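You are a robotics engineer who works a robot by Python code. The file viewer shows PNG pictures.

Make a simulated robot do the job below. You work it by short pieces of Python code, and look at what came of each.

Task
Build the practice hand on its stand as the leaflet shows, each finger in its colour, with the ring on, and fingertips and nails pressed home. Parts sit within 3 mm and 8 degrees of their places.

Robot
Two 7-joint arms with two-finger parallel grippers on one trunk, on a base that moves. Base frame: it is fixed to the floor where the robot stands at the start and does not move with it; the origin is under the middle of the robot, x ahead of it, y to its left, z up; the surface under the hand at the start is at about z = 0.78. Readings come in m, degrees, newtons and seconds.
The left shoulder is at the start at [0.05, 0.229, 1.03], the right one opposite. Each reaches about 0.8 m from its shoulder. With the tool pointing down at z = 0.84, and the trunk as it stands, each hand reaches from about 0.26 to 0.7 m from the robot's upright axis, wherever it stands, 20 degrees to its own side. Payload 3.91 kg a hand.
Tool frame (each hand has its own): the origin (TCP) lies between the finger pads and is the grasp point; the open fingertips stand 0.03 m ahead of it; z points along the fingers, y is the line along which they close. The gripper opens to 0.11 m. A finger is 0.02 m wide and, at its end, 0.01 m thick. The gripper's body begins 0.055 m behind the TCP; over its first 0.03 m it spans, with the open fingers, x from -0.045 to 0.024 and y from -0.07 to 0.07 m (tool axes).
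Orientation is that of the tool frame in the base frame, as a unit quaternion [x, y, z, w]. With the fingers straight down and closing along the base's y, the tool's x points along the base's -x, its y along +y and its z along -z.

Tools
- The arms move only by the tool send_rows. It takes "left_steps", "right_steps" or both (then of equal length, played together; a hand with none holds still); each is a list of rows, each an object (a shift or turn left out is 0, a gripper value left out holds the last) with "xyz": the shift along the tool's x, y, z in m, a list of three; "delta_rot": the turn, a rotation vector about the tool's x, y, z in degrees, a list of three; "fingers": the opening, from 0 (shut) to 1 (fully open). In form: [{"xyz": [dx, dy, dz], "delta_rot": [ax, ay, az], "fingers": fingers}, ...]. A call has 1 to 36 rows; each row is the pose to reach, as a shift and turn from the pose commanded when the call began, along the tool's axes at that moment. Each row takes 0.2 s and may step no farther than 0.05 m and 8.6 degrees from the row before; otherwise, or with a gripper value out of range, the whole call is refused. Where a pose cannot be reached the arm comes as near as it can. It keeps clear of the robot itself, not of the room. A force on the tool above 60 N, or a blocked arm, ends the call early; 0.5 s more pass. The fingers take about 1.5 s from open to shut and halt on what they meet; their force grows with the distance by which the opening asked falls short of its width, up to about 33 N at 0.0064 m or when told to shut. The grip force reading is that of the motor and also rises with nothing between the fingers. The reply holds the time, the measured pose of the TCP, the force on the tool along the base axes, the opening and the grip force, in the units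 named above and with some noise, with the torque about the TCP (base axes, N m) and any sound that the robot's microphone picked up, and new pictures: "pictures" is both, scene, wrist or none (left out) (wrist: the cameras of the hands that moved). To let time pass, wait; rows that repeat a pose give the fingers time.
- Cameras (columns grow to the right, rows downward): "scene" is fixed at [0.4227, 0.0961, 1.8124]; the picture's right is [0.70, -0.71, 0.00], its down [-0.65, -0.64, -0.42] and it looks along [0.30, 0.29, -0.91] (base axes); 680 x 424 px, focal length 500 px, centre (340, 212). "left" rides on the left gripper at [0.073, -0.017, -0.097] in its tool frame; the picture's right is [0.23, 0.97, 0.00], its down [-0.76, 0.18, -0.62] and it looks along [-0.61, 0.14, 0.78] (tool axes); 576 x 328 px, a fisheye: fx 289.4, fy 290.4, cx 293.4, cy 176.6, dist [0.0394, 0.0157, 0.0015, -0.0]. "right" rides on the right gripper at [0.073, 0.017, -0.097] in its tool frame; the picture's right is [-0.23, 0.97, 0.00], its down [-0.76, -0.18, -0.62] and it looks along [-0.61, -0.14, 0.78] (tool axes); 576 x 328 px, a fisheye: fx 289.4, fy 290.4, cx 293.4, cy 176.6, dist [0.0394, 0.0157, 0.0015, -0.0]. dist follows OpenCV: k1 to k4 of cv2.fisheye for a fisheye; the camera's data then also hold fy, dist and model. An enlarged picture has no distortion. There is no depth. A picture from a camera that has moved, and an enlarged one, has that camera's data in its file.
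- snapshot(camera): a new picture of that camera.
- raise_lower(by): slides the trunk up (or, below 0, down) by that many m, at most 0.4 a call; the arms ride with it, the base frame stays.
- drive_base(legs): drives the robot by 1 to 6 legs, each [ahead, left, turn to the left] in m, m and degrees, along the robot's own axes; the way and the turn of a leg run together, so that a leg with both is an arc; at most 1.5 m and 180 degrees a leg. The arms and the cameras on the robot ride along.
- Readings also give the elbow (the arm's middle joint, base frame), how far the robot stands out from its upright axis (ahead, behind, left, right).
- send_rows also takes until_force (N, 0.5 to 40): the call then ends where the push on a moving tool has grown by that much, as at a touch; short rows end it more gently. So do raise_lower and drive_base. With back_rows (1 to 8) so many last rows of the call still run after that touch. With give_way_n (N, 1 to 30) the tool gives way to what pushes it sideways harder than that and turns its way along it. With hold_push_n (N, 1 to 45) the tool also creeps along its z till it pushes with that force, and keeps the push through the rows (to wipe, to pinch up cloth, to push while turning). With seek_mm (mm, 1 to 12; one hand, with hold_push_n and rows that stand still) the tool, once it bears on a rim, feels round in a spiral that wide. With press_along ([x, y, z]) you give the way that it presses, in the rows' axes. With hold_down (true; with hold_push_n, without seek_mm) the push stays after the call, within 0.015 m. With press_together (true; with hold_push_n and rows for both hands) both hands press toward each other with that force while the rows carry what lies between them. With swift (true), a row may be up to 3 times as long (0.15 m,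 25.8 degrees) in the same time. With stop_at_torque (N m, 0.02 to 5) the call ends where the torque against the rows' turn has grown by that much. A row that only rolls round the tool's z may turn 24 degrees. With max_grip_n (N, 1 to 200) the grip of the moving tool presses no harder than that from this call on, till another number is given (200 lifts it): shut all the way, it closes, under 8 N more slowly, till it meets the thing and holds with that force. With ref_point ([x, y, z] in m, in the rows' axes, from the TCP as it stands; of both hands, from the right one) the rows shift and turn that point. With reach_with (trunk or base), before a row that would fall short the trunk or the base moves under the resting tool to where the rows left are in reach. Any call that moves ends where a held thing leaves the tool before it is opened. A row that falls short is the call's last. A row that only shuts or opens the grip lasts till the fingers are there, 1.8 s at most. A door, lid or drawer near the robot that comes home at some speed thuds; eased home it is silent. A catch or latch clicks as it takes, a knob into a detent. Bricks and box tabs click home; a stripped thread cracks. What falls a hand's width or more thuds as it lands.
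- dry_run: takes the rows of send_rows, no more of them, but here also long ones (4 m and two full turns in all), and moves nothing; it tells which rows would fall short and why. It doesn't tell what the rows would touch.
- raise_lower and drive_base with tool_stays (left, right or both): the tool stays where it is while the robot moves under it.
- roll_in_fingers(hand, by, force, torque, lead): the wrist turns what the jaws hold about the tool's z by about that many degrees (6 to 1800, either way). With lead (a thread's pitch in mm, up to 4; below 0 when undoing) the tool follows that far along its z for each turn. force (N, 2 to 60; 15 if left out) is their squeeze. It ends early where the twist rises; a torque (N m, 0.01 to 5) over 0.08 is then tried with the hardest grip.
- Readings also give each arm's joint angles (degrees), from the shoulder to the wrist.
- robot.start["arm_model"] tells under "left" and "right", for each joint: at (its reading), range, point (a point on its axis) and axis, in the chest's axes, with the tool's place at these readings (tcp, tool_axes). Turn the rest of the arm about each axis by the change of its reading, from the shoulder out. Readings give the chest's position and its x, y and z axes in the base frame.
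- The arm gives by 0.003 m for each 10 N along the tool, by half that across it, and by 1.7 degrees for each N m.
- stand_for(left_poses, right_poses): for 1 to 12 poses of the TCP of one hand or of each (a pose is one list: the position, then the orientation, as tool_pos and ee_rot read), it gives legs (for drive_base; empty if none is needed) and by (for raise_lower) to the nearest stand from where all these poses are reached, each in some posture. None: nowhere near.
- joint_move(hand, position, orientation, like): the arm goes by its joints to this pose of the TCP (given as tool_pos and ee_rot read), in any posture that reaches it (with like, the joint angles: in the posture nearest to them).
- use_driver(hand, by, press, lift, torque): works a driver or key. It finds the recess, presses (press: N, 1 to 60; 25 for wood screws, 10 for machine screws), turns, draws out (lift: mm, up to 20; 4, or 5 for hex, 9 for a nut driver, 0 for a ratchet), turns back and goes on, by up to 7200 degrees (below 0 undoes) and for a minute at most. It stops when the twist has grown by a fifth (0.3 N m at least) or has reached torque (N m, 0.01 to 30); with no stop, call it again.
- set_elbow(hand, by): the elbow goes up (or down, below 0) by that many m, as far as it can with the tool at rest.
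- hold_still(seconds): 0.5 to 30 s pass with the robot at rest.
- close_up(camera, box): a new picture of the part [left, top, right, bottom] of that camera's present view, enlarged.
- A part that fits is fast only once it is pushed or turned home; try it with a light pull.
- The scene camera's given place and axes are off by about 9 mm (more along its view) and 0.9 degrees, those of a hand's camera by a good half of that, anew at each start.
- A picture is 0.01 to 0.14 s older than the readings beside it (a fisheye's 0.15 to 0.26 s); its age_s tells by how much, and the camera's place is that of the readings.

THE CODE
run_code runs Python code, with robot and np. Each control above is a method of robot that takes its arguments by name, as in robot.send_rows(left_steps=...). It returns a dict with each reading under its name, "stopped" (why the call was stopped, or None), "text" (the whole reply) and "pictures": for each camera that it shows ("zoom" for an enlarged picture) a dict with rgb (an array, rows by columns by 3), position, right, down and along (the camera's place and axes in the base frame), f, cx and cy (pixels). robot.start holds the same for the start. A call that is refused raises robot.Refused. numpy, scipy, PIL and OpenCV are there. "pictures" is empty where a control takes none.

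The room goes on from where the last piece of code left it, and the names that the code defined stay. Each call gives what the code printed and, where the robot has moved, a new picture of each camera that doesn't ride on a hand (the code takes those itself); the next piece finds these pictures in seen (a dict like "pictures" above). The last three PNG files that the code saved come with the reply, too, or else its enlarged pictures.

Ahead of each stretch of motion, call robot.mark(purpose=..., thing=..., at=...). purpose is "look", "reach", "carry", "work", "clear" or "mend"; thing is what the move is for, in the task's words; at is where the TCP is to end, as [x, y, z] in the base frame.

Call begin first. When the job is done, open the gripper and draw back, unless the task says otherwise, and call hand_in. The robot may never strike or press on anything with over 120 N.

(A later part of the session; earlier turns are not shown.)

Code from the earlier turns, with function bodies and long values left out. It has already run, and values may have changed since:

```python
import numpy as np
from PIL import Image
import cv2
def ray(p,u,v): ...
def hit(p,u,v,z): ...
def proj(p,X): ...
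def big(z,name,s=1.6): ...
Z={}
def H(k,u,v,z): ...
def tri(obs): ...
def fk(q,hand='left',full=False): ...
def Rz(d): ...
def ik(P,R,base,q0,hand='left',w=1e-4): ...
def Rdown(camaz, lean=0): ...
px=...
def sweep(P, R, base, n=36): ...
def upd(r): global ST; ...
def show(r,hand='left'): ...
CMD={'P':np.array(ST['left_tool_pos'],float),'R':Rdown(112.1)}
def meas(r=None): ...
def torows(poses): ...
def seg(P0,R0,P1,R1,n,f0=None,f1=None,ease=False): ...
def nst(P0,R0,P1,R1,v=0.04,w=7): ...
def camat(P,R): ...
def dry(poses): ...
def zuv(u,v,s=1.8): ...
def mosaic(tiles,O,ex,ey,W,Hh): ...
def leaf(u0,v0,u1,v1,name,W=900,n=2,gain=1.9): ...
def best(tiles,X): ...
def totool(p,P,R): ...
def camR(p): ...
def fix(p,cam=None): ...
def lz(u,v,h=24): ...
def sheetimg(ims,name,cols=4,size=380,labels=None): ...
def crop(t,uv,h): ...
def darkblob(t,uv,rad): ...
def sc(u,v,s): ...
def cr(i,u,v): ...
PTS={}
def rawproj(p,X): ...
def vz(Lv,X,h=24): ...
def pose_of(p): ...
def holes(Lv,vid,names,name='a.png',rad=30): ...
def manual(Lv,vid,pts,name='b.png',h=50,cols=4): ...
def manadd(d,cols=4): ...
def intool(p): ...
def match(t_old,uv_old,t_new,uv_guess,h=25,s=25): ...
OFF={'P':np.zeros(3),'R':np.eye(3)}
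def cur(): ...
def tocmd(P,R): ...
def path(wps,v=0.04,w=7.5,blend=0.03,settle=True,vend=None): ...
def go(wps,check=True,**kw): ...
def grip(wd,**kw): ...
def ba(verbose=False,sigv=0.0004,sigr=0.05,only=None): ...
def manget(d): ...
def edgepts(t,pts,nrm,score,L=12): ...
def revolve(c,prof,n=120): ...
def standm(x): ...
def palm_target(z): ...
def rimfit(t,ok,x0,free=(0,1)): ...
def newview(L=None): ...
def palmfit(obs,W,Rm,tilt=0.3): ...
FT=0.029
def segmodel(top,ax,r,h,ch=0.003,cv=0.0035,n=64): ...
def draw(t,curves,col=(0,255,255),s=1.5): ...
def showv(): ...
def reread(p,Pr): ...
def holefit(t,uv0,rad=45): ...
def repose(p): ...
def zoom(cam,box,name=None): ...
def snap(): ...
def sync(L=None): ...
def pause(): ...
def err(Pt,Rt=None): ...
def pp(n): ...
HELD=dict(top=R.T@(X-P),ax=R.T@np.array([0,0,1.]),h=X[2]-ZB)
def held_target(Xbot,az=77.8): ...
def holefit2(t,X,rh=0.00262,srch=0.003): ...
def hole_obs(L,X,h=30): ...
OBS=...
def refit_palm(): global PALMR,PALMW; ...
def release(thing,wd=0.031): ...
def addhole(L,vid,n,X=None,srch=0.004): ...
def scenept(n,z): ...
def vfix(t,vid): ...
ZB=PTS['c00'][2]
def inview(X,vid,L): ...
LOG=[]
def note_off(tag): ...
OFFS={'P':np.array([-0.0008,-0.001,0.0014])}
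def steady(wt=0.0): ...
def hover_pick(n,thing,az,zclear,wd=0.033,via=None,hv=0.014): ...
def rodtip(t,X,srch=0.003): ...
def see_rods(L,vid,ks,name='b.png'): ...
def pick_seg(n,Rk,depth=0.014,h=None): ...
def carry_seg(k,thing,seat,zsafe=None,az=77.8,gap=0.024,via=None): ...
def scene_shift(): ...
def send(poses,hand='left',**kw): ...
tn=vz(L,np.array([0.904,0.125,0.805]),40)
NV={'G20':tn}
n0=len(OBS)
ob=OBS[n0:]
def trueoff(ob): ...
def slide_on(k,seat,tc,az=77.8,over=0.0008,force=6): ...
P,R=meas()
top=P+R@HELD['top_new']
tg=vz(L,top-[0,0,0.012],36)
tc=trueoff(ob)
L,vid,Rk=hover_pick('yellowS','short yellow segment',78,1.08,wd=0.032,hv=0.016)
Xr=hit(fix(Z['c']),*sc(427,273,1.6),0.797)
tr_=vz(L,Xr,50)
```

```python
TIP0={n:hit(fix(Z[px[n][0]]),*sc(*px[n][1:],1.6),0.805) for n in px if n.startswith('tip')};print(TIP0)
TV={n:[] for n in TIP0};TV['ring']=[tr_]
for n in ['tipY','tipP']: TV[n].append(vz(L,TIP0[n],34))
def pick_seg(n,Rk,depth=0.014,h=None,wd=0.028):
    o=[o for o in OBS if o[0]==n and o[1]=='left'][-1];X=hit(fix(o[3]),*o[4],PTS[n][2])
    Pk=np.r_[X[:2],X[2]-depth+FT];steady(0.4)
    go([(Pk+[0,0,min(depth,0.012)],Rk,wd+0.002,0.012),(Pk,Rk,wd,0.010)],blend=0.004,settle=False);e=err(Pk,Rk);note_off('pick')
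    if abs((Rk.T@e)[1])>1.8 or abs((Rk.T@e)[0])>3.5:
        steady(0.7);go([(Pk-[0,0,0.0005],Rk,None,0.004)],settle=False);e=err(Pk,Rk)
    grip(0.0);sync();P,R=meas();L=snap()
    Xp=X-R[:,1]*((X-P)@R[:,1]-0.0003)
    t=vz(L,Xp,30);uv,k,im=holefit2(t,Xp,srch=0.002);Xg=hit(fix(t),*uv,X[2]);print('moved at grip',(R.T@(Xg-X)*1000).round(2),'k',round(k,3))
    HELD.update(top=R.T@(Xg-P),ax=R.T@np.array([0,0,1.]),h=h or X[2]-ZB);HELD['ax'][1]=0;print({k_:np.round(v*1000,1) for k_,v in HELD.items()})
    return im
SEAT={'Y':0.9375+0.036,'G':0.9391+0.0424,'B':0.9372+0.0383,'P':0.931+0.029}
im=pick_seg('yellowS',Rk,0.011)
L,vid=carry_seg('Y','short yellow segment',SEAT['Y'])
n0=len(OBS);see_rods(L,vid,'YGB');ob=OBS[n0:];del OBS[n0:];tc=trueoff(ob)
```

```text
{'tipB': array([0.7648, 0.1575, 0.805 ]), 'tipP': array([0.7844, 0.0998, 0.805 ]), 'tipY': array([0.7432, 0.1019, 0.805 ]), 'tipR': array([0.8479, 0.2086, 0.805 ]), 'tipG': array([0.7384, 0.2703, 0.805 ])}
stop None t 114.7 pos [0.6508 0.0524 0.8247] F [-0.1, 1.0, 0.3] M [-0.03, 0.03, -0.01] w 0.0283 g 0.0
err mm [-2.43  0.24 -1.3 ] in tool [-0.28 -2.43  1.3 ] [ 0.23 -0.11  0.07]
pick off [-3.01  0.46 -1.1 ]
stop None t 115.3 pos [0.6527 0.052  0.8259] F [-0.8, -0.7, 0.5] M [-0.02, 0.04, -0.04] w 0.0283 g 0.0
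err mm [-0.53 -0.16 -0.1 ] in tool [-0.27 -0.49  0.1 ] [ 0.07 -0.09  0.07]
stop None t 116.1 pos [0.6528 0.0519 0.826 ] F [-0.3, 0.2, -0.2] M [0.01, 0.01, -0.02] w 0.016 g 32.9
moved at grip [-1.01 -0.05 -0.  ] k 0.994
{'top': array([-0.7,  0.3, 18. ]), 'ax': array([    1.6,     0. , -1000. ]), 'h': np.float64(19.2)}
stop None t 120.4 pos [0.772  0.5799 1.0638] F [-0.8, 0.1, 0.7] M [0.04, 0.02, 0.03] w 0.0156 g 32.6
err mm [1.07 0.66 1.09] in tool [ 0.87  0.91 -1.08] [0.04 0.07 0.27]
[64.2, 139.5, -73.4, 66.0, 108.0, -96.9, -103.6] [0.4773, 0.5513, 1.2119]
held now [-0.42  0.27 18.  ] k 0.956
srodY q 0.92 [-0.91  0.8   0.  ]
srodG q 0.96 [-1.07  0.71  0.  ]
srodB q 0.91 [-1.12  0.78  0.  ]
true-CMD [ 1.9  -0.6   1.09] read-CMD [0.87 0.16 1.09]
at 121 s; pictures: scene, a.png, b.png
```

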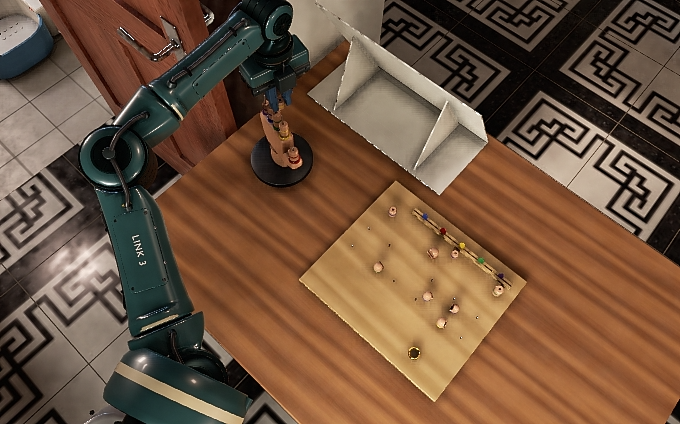

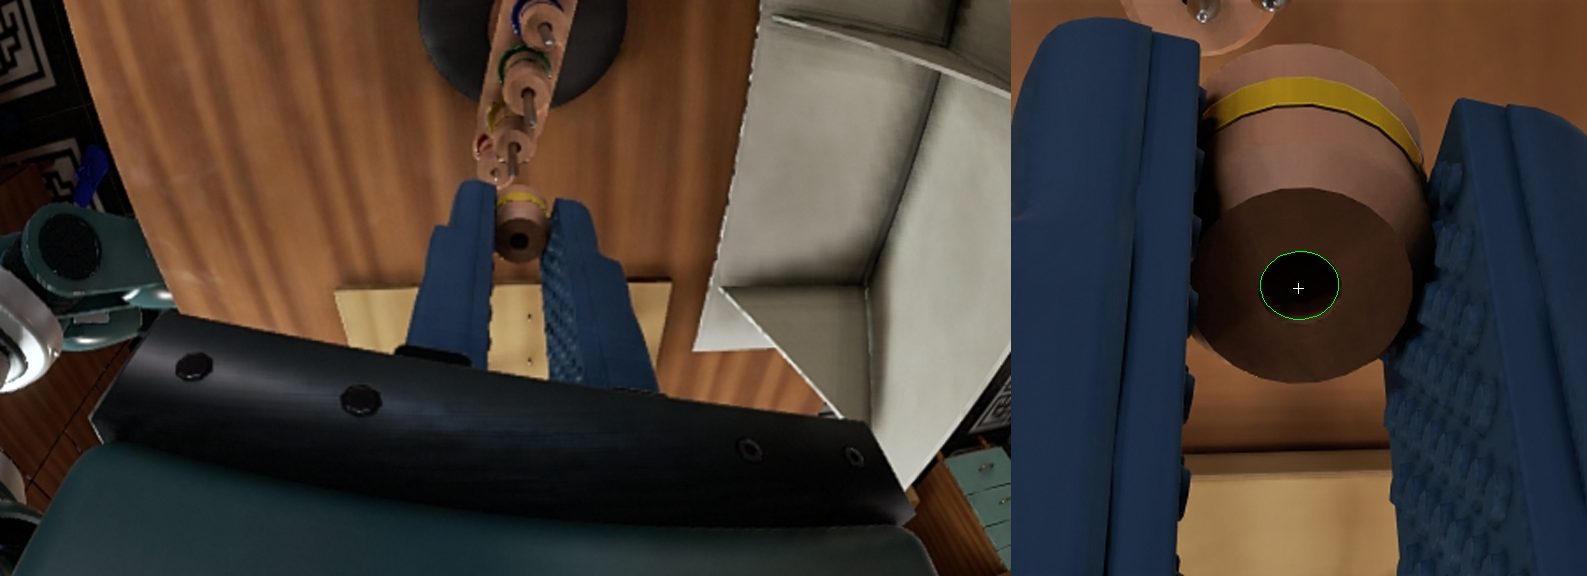

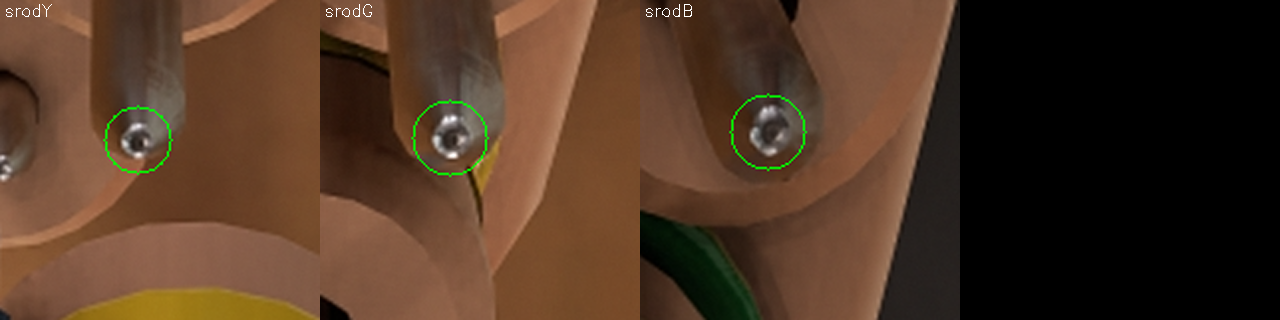

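```python
def scene_shift(names=('srodR','srodY','srodG','srodB','srodP')):
    s=zoom('scene',[220,85,333,165]);out={}
    for o in OBS:
        if o[1]=='scene' and o[0] in names:
            g_=np.array([(o[4][0]-o[3]['cx'])/o[3]['f']*s['f']+s['cx'],(o[4][1]-o[3]['cy'])/o[3]['f']*s['f']+s['cy']])
            k=s['f']/o[3]['f'];old={'rgb':cv2.resize(o[3]['rgb'],None,fx=k,fy=k,interpolation=cv2.INTER_CUBIC)}
            uv,q=match(old,(o[4]+.5)*k-.5,s,g_,h=5,s=10);X=PTS[o[0]]
            out[o[0]]=hit(fix(s),*uv,X[2])-hit(fix(o[3]),*o[4],X[2]);print(o[0],round(q,2),(out[o[0]]*1000).round(2))
    return s,out
s,out=scene_shift();big(s,'a.png',1.6)
```

```text
srodP 0.78 [ 0.08 -0.08  0.  ]
srodB 0.49 [-0.49 -5.57  0.  ]
srodG 0.28 [5.34 0.46 0.  ]
srodY 0.61 [-0.01 -0.12  0.  ]
srodR 0.62 [ 0.01 -0.04 -0.  ]
at 121 s; pictures: a.png
```

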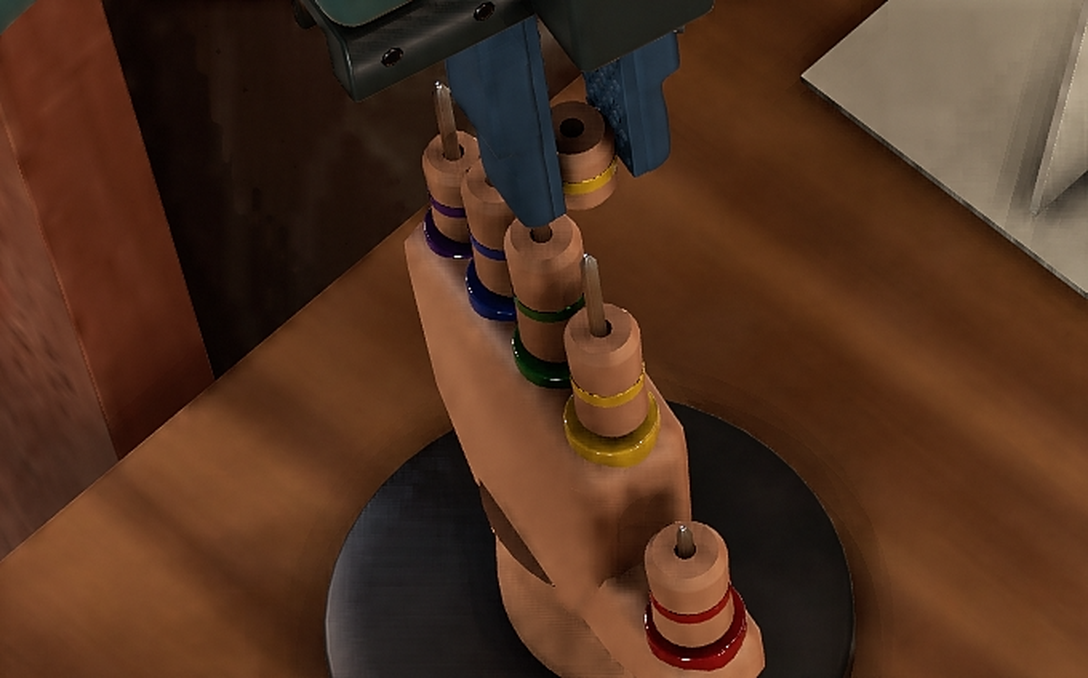

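```python
P,R=meas();Xh=P+R@HELD['top_new'];u2,k2,_=holefit2(s,Xh);print('scene: held true-reading',((hit(fix(s),*u2,Xh[2])-Xh)*1000).round(2),k2)
r,e=slide_on('Y',SEAT['Y'],tc)
if r is not None and abs(e[2])<1.5:
    release('short yellow segment',0.028)
    L,vid,Rk=hover_pick('greenS','short green segment',92,1.055,wd=0.030,hv=0.015)
    NV['P24']=vz(L,np.array([0.906,0.075,0.805]),40);big(NV['P24'],'b.png',1.5)
```

```text
scene: held true-reading [ 1.25  0.33 -0.  ] 0.9936022176391982
stop None t 122.3 pos [0.7709 0.5794 1.0418] F [0.2, 0.6, 0.2] M [0.05, 0.02, 0.02] w 0.0156 g 33.2
err mm [-0.24  0.57 -0.38] in tool [ 0.5  -0.36  0.38] [ 0.13  0.15 -0.14]
tip off [ 1.06 -0.03 -0.38]
stop None t 124.6 pos [0.7716 0.5796 1.0105] F [0.0, 0.2, 0.2] M [0.01, -0.01, 0.03] w 0.0156 g 33.0
err mm [ 0.46  0.77 -0.23] in tool [0.85 0.28 0.24] [ 0.11 -0.02 -0.14]
seat off [0.26 0.27 0.57]
stop None t 125.2 pos [0.7721 0.58   1.0105] F [-0.5, -0.4, -0.4] M [0.04, 0.01, 0.0] w 0.0276 g 0.1
stop None t 129.4 pos [0.876  0.0589 0.8583] F [-0.4, -0.3, 0.2] M [-0.04, 0.02, 0.01] w 0.0299 g 0.1
pickhover off [-0.8  -2.06 -0.3 ]
[60.7, 64.3, -49.4, 47.1, 71.8, -91.2, -41.8] [0.6533, 0.2631, 1.0468]
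seen-est [-0.24 -0.35  0.  ] k 0.997
at 130 s; pictures: scene, c.png, a.png, b.png
```

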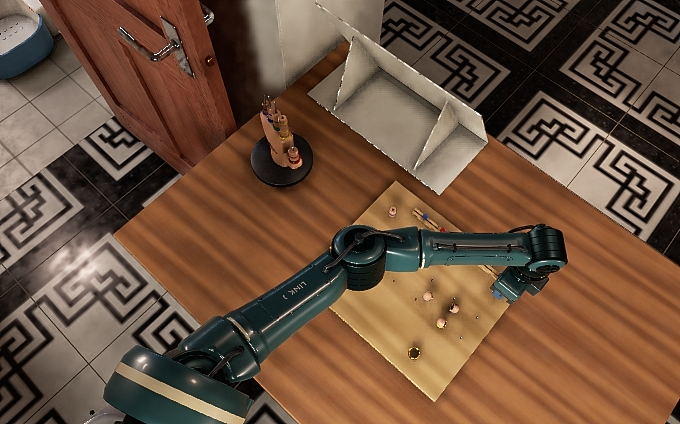

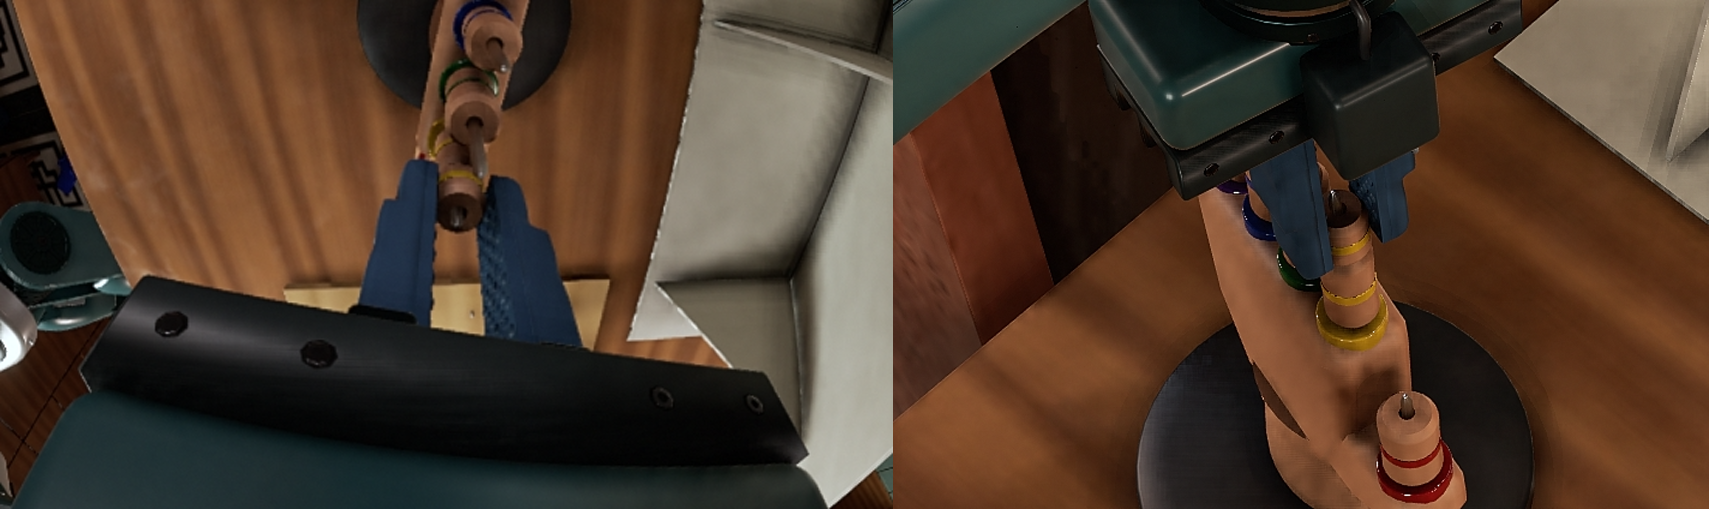

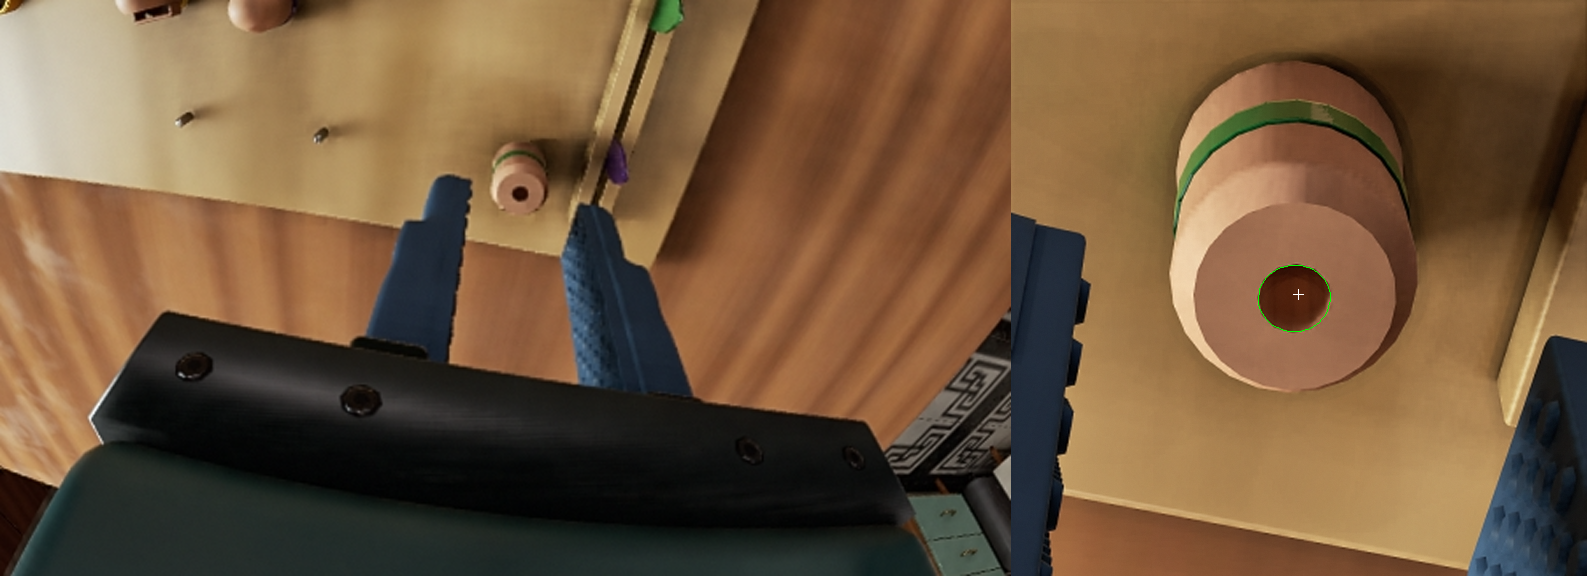

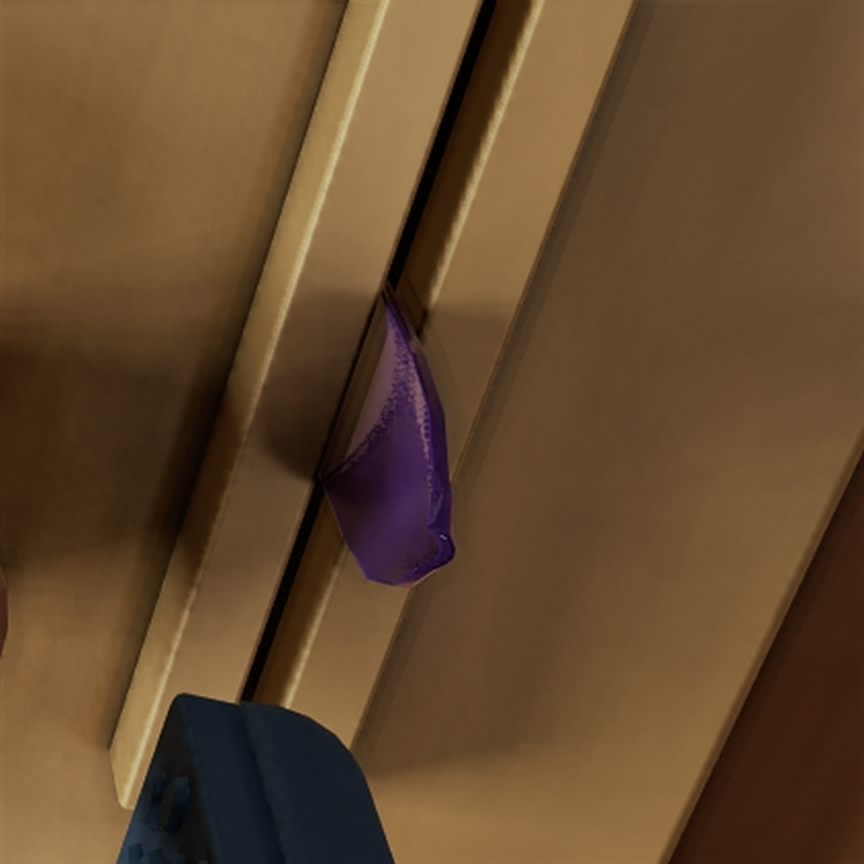

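```python
def pick_seg(n,Rk,depth=0.014,h=None,wd=0.028,sx=0.0):
    o=[o for o in OBS if o[0]==n and o[1]=='left'][-1];X=hit(fix(o[3]),*o[4],PTS[n][2])
    Pk=np.r_[X[:2],X[2]-depth+FT]+Rk[:,0]*sx;steady(0.4)
    go([(Pk+[0,0,min(depth,0.012)],Rk,wd+0.002,0.012),(Pk,Rk,wd,0.008)],blend=0.004,settle=False);e=err(Pk,Rk);note_off('pick')
    if abs((Rk.T@e)[1])>1.8 or abs((Rk.T@e)[0])>3.5:
        steady(0.7);go([(Pk-[0,0,0.0005],Rk,None,0.004)],settle=False);e=err(Pk,Rk)
    grip(0.0);sync();P,R=meas();L=snap()
    Xp=X-R[:,1]*((X-P)@R[:,1]-0.0003)
    t=vz(L,Xp,30);uv,k,im=holefit2(t,Xp,srch=0.002);Xg=hit(fix(t),*uv,X[2]);print('moved at grip',(R.T@(Xg-X)*1000).round(2),'k',round(k,3))
    HELD.update(top=R.T@(Xg-P),ax=R.T@np.array([0,0,1.]),h=h or X[2]-ZB);HELD['ax'][1]=0;print({k_:np.round(v*1000,1) for k_,v in HELD.items()})
    return im
im=pick_seg('greenS',Rk,0.012,wd=0.0265,sx=-0.002)
L,vid=carry_seg('G','short green segment',SEAT['G'])
n0=len(OBS);see_rods(L,vid,'GBP');ob=OBS[n0:];del OBS[n0:];tc=trueoff(ob)
```

```text
stop None t 131.0 pos [0.8766 0.0571 0.8313] F [0.2, 0.0, 0.5] M [0.03, -0.01, 0.01] w 0.0269 g 0.1
err mm [ 0.17 -1.01 -0.7 ] in tool [-1.01  0.13  0.71] [-0.32 -0.01  0.11]
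pick off [-0.27 -2.13 -0.82]
stop None t 131.8 pos [0.8767 0.057  0.8312] F [0.2, 0.1, -0.6] M [0.04, -0.01, 0.02] w 0.0171 g 33.1
moved at grip [ 0.42  0.19 -0.  ] k 0.887
{'top': array([ 3.6, -0. , 16.2]), 'ax': array([   -5.7,     0. , -1000. ]), 'h': np.float64(26.2)}
stop None t 136.3 pos [0.7757 0.5976 1.0831] F [0.5, 0.5, -1.0] M [0.02, 0.01, 0.0] w 0.0171 g 32.6
err mm [ 0.23 -1.14 -0.04] in tool [-1.07  0.46  0.05] [ 0.03 -0.05  0.18]
[66.7, 136.2, -67.0, 57.6, 101.1, -103.9, -108.0] [0.4909, 0.548, 1.1967]
held now [ 3.56  0.07 16.18] k 0.946
srodG q 0.95 [-1.65 -0.32  0.  ]
srodB q 0.92 [-1.74 -0.3   0.  ]
srodP q 0.75 [-1.75 -0.16  0.  ]
true-CMD [ 1.74 -1.38 -0.04] read-CMD [ 0.03 -1.64 -0.04]
at 137 s; pictures: scene, a.png, b.png
```

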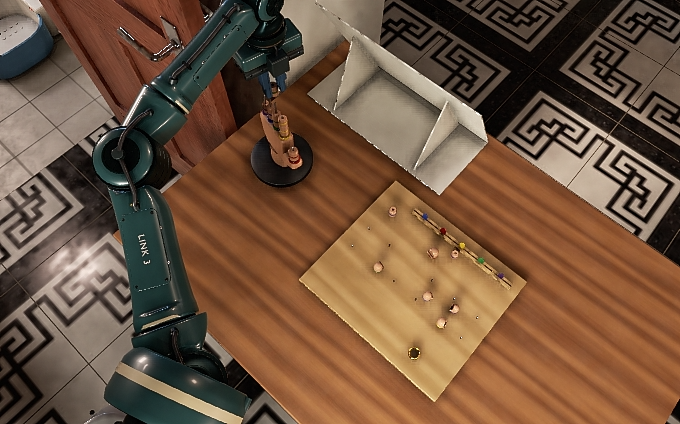

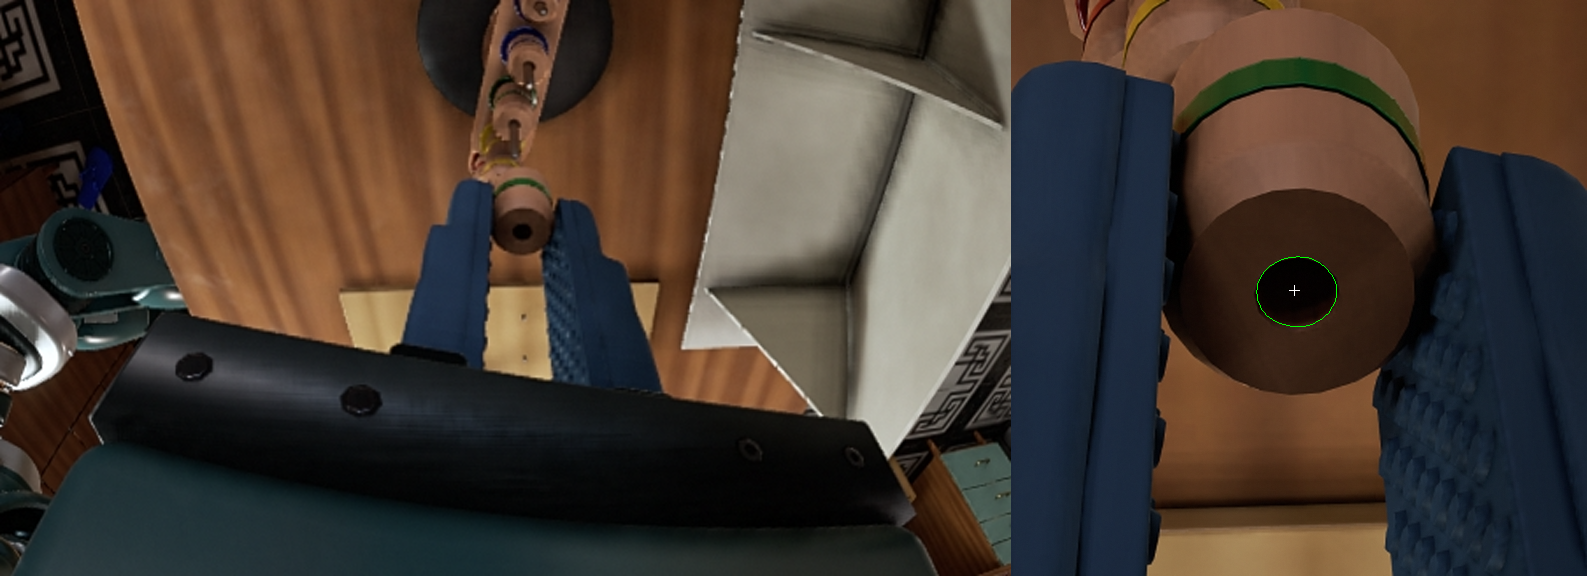

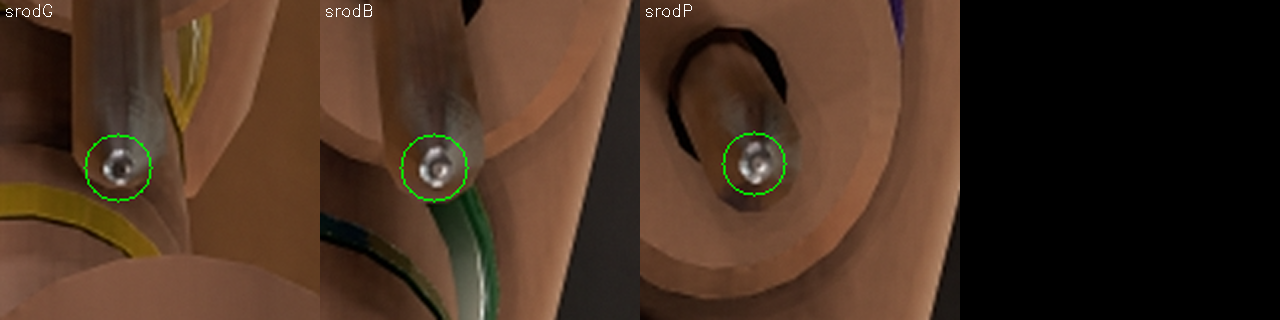

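```python
r,e=slide_on('G',SEAT['G'],tc)
if r is not None and abs(e[2])<1.5:
    release('short green segment',0.029)
    L,vid,Rk=hover_pick('blueS','short blue segment',80,1.07,wd=0.031,hv=0.015)
    NV['B26']=vz(L,np.array([0.897,0.277,0.805]),36);big(NV['B26'],'b.png',1.5)
    TV['tipR'].append(vz(L,TIP0['tipR'],30));TV['tipG'].append(vz(L,TIP0['tipG'],30))
```

```text
stop None t 138.1 pos [0.774  0.5996 1.0629] F [-0.1, 0.6, -0.5] M [-0.01, 0.0, -0.02] w 0.0171 g 33.1
err mm [-1.61  1.09  0.79] in tool [ 0.71 -1.81 -0.79] [ 0.12  0.02 -0.46]
tip off [-0.39  0.1   0.79]
stop None t 140.6 pos [0.7755 0.5984 1.0243] F [-2.4, 2.6, 1.5] M [-0.02, 0.05, -0.02] w 0.0171 g 33.5
err mm [-0.11 -0.11  0.36] in tool [-0.13 -0.08 -0.36] [ 0.29  0.   -0.46]
seat off [-0.31 -0.61  1.16]
stop None t 141.5 pos [0.7762 0.5963 1.0236] F [0.4, -0.6, 0.0] M [-0.03, 0.0, -0.01] w 0.0292 g 0.0
stop None t 144.8 pos [0.8541 0.3369 0.8559] F [0.1, -0.3, -0.5] M [-0.03, 0.04, 0.02] w 0.03 g 0.0
pickhover off [-1.9   0.97  0.24]
[72.8, 108.4, -93.6, 73.8, 100.9, -72.5, -68.6] [0.6007, 0.4678, 1.1325]
seen-est [-2.    0.14  0.  ] k 1.012
at 145 s; pictures: scene, c.png, a.png, b.png
```

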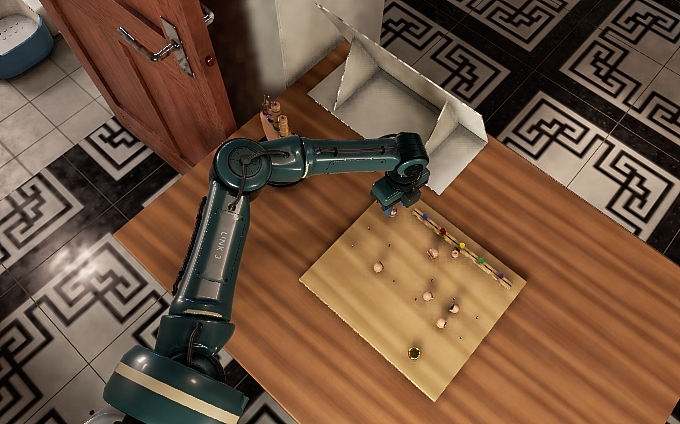

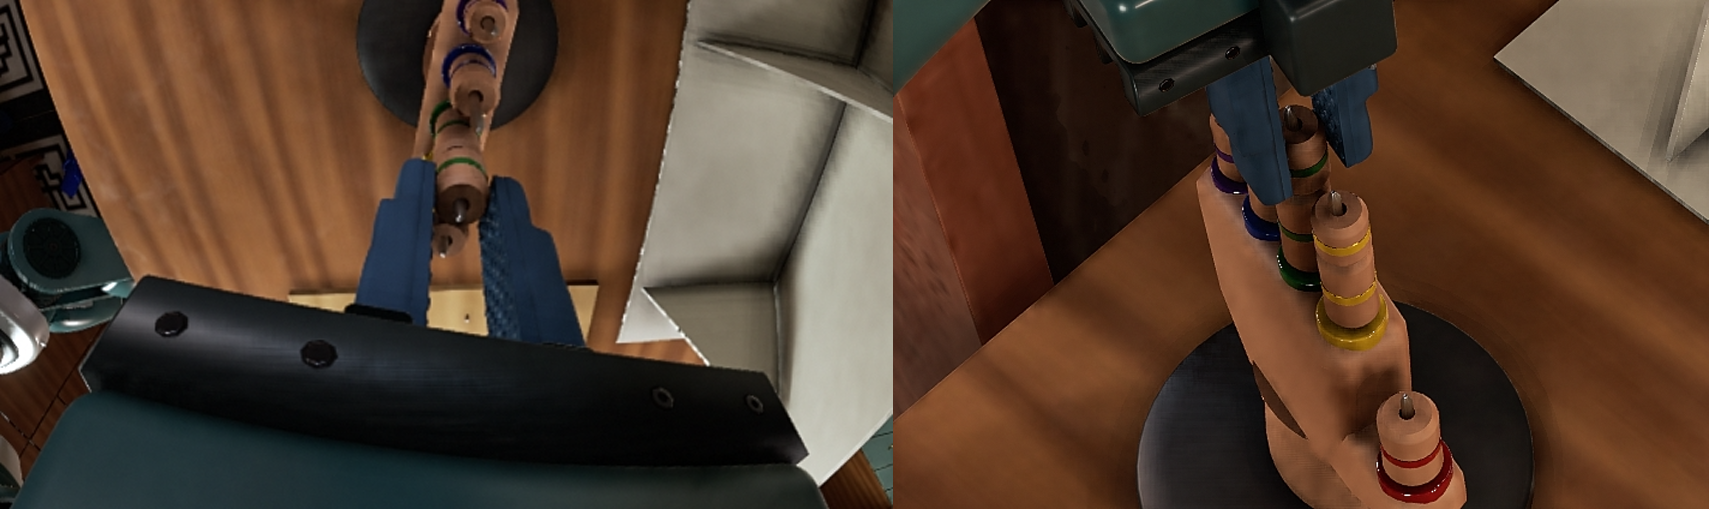

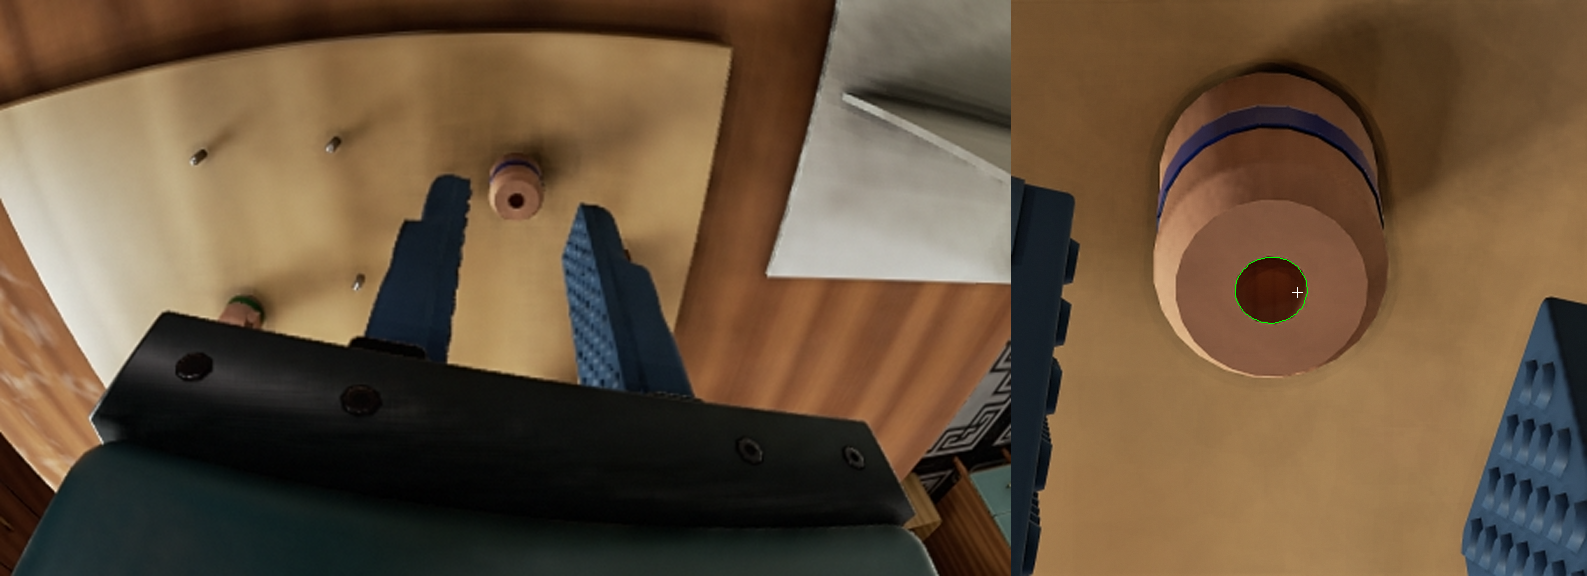

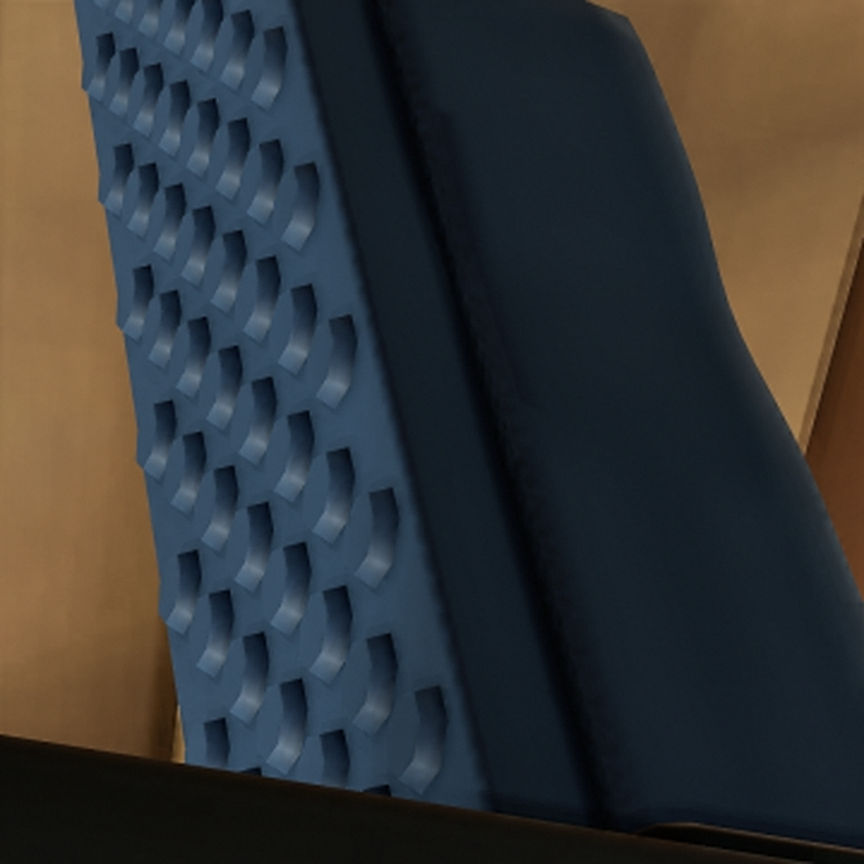

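```python
def pick_seg(n,Rk,depth=0.014,h=None,wd=0.028,sx=0.0):
    o=OBS.pop([i for i,o in enumerate(OBS) if o[0]==n and o[1]=='left'][-1]);X=PTS[n];tc=trueoff([o])
    Pk=np.r_[X[:2],X[2]-depth+FT]+Rk[:,0]*sx;steady();OFF['P'][:2]=0.5*tc[:2]+0.5*OFFS['P'][:2]
    go([(Pk+[0,0,min(depth,0.012)],Rk,wd+0.002,0.012),(Pk,Rk,wd,0.008)],blend=0.004,settle=False);e=err(Pk,Rk);note_off('pick')
    if abs((Rk.T@e)[1])>2.5 or abs((Rk.T@e)[0])>3.5:
        steady(0.7);go([(Pk-[0,0,0.0005],Rk,None,0.004)],settle=False);e=err(Pk,Rk)
    grip(0.0);sync();P,R=meas();L=snap()
    Xp=X-R[:,1]*((X-P)@R[:,1]-0.0003)
    t=vz(L,Xp,30);uv,k,im=holefit2(t,Xp,srch=0.0025);Xg=hit(fix(t),*uv,X[2]);print('moved at grip',(R.T@(Xg-X)*1000).round(2),'k',round(k,3))
    HELD.update(top=R.T@(Xg-P),ax=R.T@np.array([0,0,1.]),h=h or X[2]-ZB);HELD['ax'][1]=0;print({k_:np.round(v*1000,1) for k_,v in HELD.items()})
    return im
TV['tipR'].pop()
im=pick_seg('blueS',Rk,0.012,wd=0.027)
L,vid=carry_seg('B','short blue segment',SEAT['B'],zsafe=1.085)
n0=len(OBS);see_rods(L,vid,'BP');ob=OBS[n0:];del OBS[n0:];tc=trueoff(ob)
```

```text
true-CMD [0.1  0.83 0.24] read-CMD [-1.9   0.97  0.24]
stop None t 146.3 pos [0.855  0.3346 0.8284] F [0.1, -0.1, -0.2] M [0.0, 0.0, -0.03] w 0.0274 g 0.1
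err mm [-0.8  -0.73 -0.56] in tool [-0.85 -0.67  0.56] [-0.29  0.35  0.43]
pick off [-0.85 -0.56 -0.56]
stop None t 146.9 pos [0.8539 0.3358 0.8283] F [1.2, -0.5, 1.1] M [0.01, -0.01, -0.04] w 0.0161 g 33.1
moved at grip [ 0.05 -1.73  0.01] k 1.008
{'top': array([-0. ,  0.3, 16.3]), 'ax': array([   -4.6,     0. , -1000. ]), 'h': np.float64(23.2)}
stop None t 150.6 pos [0.7829 0.6251 1.0725] F [-0.1, -0.8, 0.4] M [-0.01, -0.01, -0.01] w 0.0159 g 32.8
err mm [ 2.02 -0.66  0.95] in tool [-0.22  2.13 -0.92] [ 0.07 -0.7  -0.14]
[71.0, 133.3, -67.1, 50.5, 94.9, -104.4, -113.9] [0.5025, 0.5473, 1.1818]
held now [ 0.07  0.27 16.34] k 0.99
srodB q 0.93 [ 0.26 -0.82  0.  ]
srodP q 0.8 [ 0.35 -0.34  0.  ]
true-CMD [ 1.52 -0.58  0.95] read-CMD [ 1.82 -1.16  0.95]
at 151 s; pictures: scene, a.png, b.png
```

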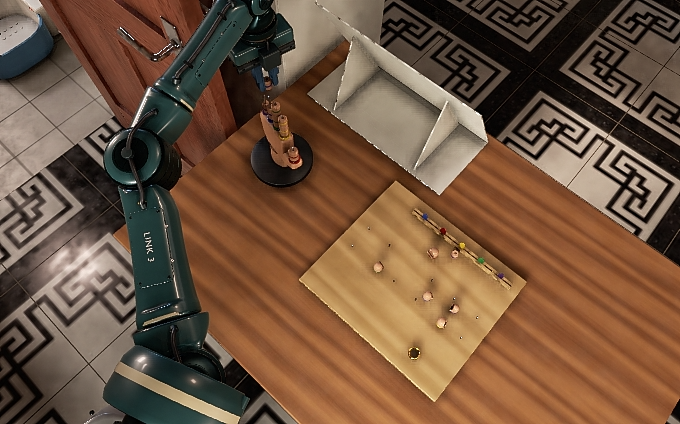

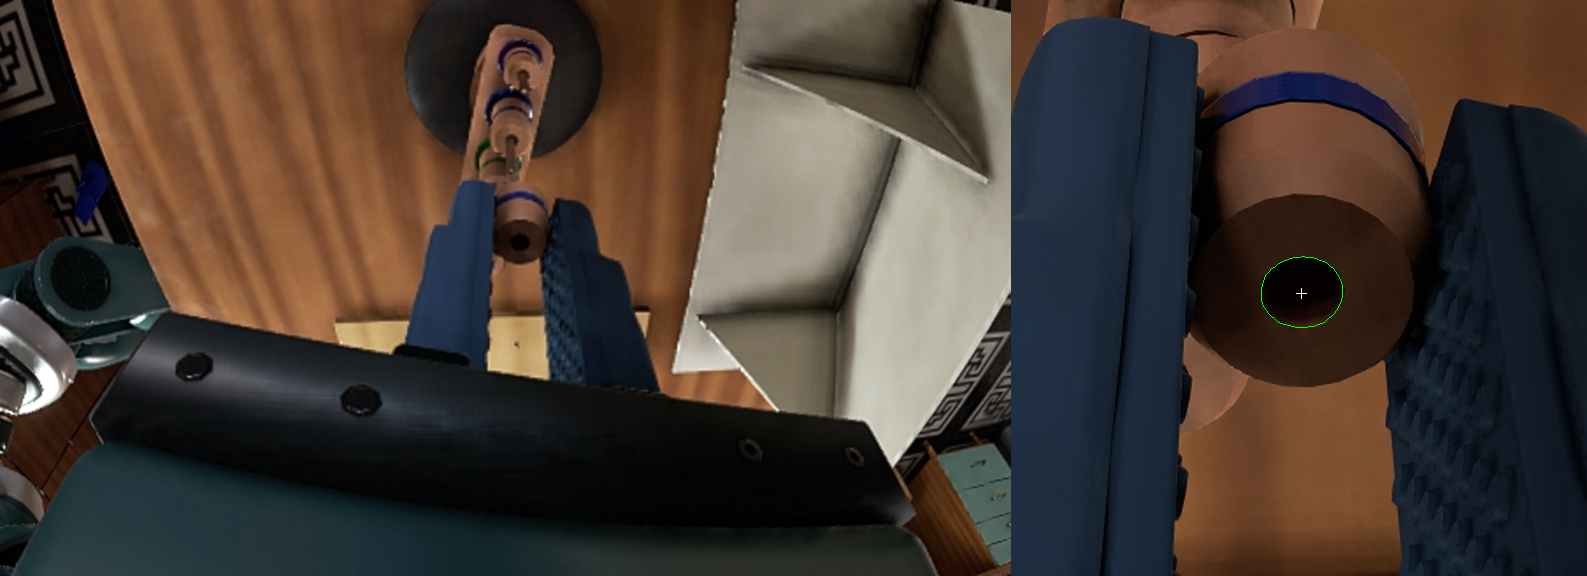

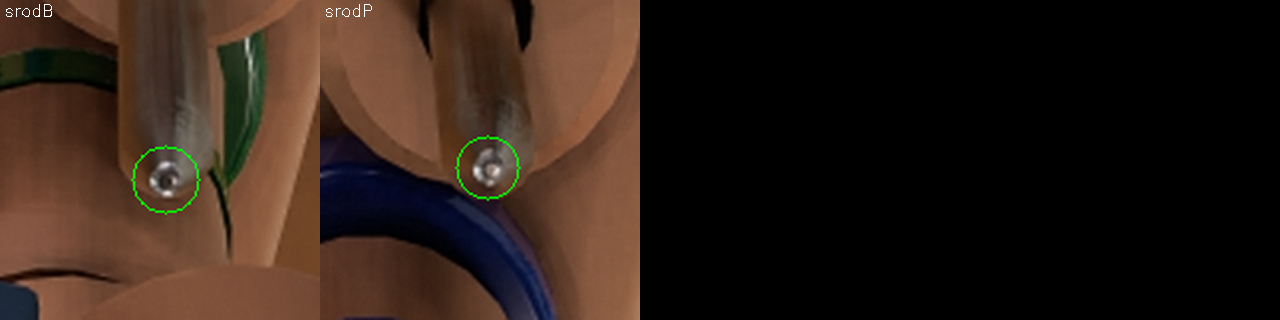

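```python
r,e=slide_on('B',SEAT['B'],tc)
if r is not None and abs(e[2])<1.5:
    release('short blue segment',0.028)
    L,vid,Rk=hover_pick('purpleS','short purple segment',10,1.075,wd=0.028,hv=0.022)
    NV['Y28']=vz(L,np.array([0.901,0.175,0.805]),34);NV['R28']=vz(L,np.array([0.899,0.226,0.805]),34);NV['G28']=vz(L,np.array([0.903,0.125,0.805]),34)
    Image.fromarray(np.hstack([NV[k]['rgb'] for k in('R28','Y28','G28')])).save('b.png')
    TV['tipR'].append(vz(L,TIP0['tipR'],30))
```

```text
stop None t 152.3 pos [0.7804 0.6245 1.0518] F [0.4, -0.2, -0.4] M [0.01, 0.03, 0.04] w 0.0159 g 32.6
err mm [-0.76 -0.84  1.69] in tool [-0.98 -0.56 -1.68] [0.15 0.11 0.02]
tip off [ 0.35 -1.43  1.69]
stop None t 154.5 pos [0.7819 0.6252 1.015 ] F [-1.4, -0.4, 1.0] M [-0.03, 0.06, 0.02] w 0.0159 g 32.7
err mm [ 0.74 -0.14 -0.03] in tool [0.02 0.76 0.03] [0.08 0.19 0.02]
seat off [ 0.54 -0.64  0.77]
stop None t 155.0 pos [0.7822 0.6251 1.015 ] F [0.1, 0.1, -0.8] M [0.0, 0.01, -0.02] w 0.0281 g 0.1
stop None t 159.0 pos [0.8766 0.1739 0.8578] F [0.0, -0.2, -0.7] M [-0.01, 0.0, 0.0] w 0.0281 g 0.0
pickhover off [-0.05 -0.99  0.8 ]
[67.1, 86.1, -77.2, 62.7, 93.5, -80.6, -126.0] [0.6501, 0.3665, 1.0953]
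seen-est [-0.74  0.21  0.  ] k 1.004
at 159 s; pictures: scene, c.png, a.png, b.png
```

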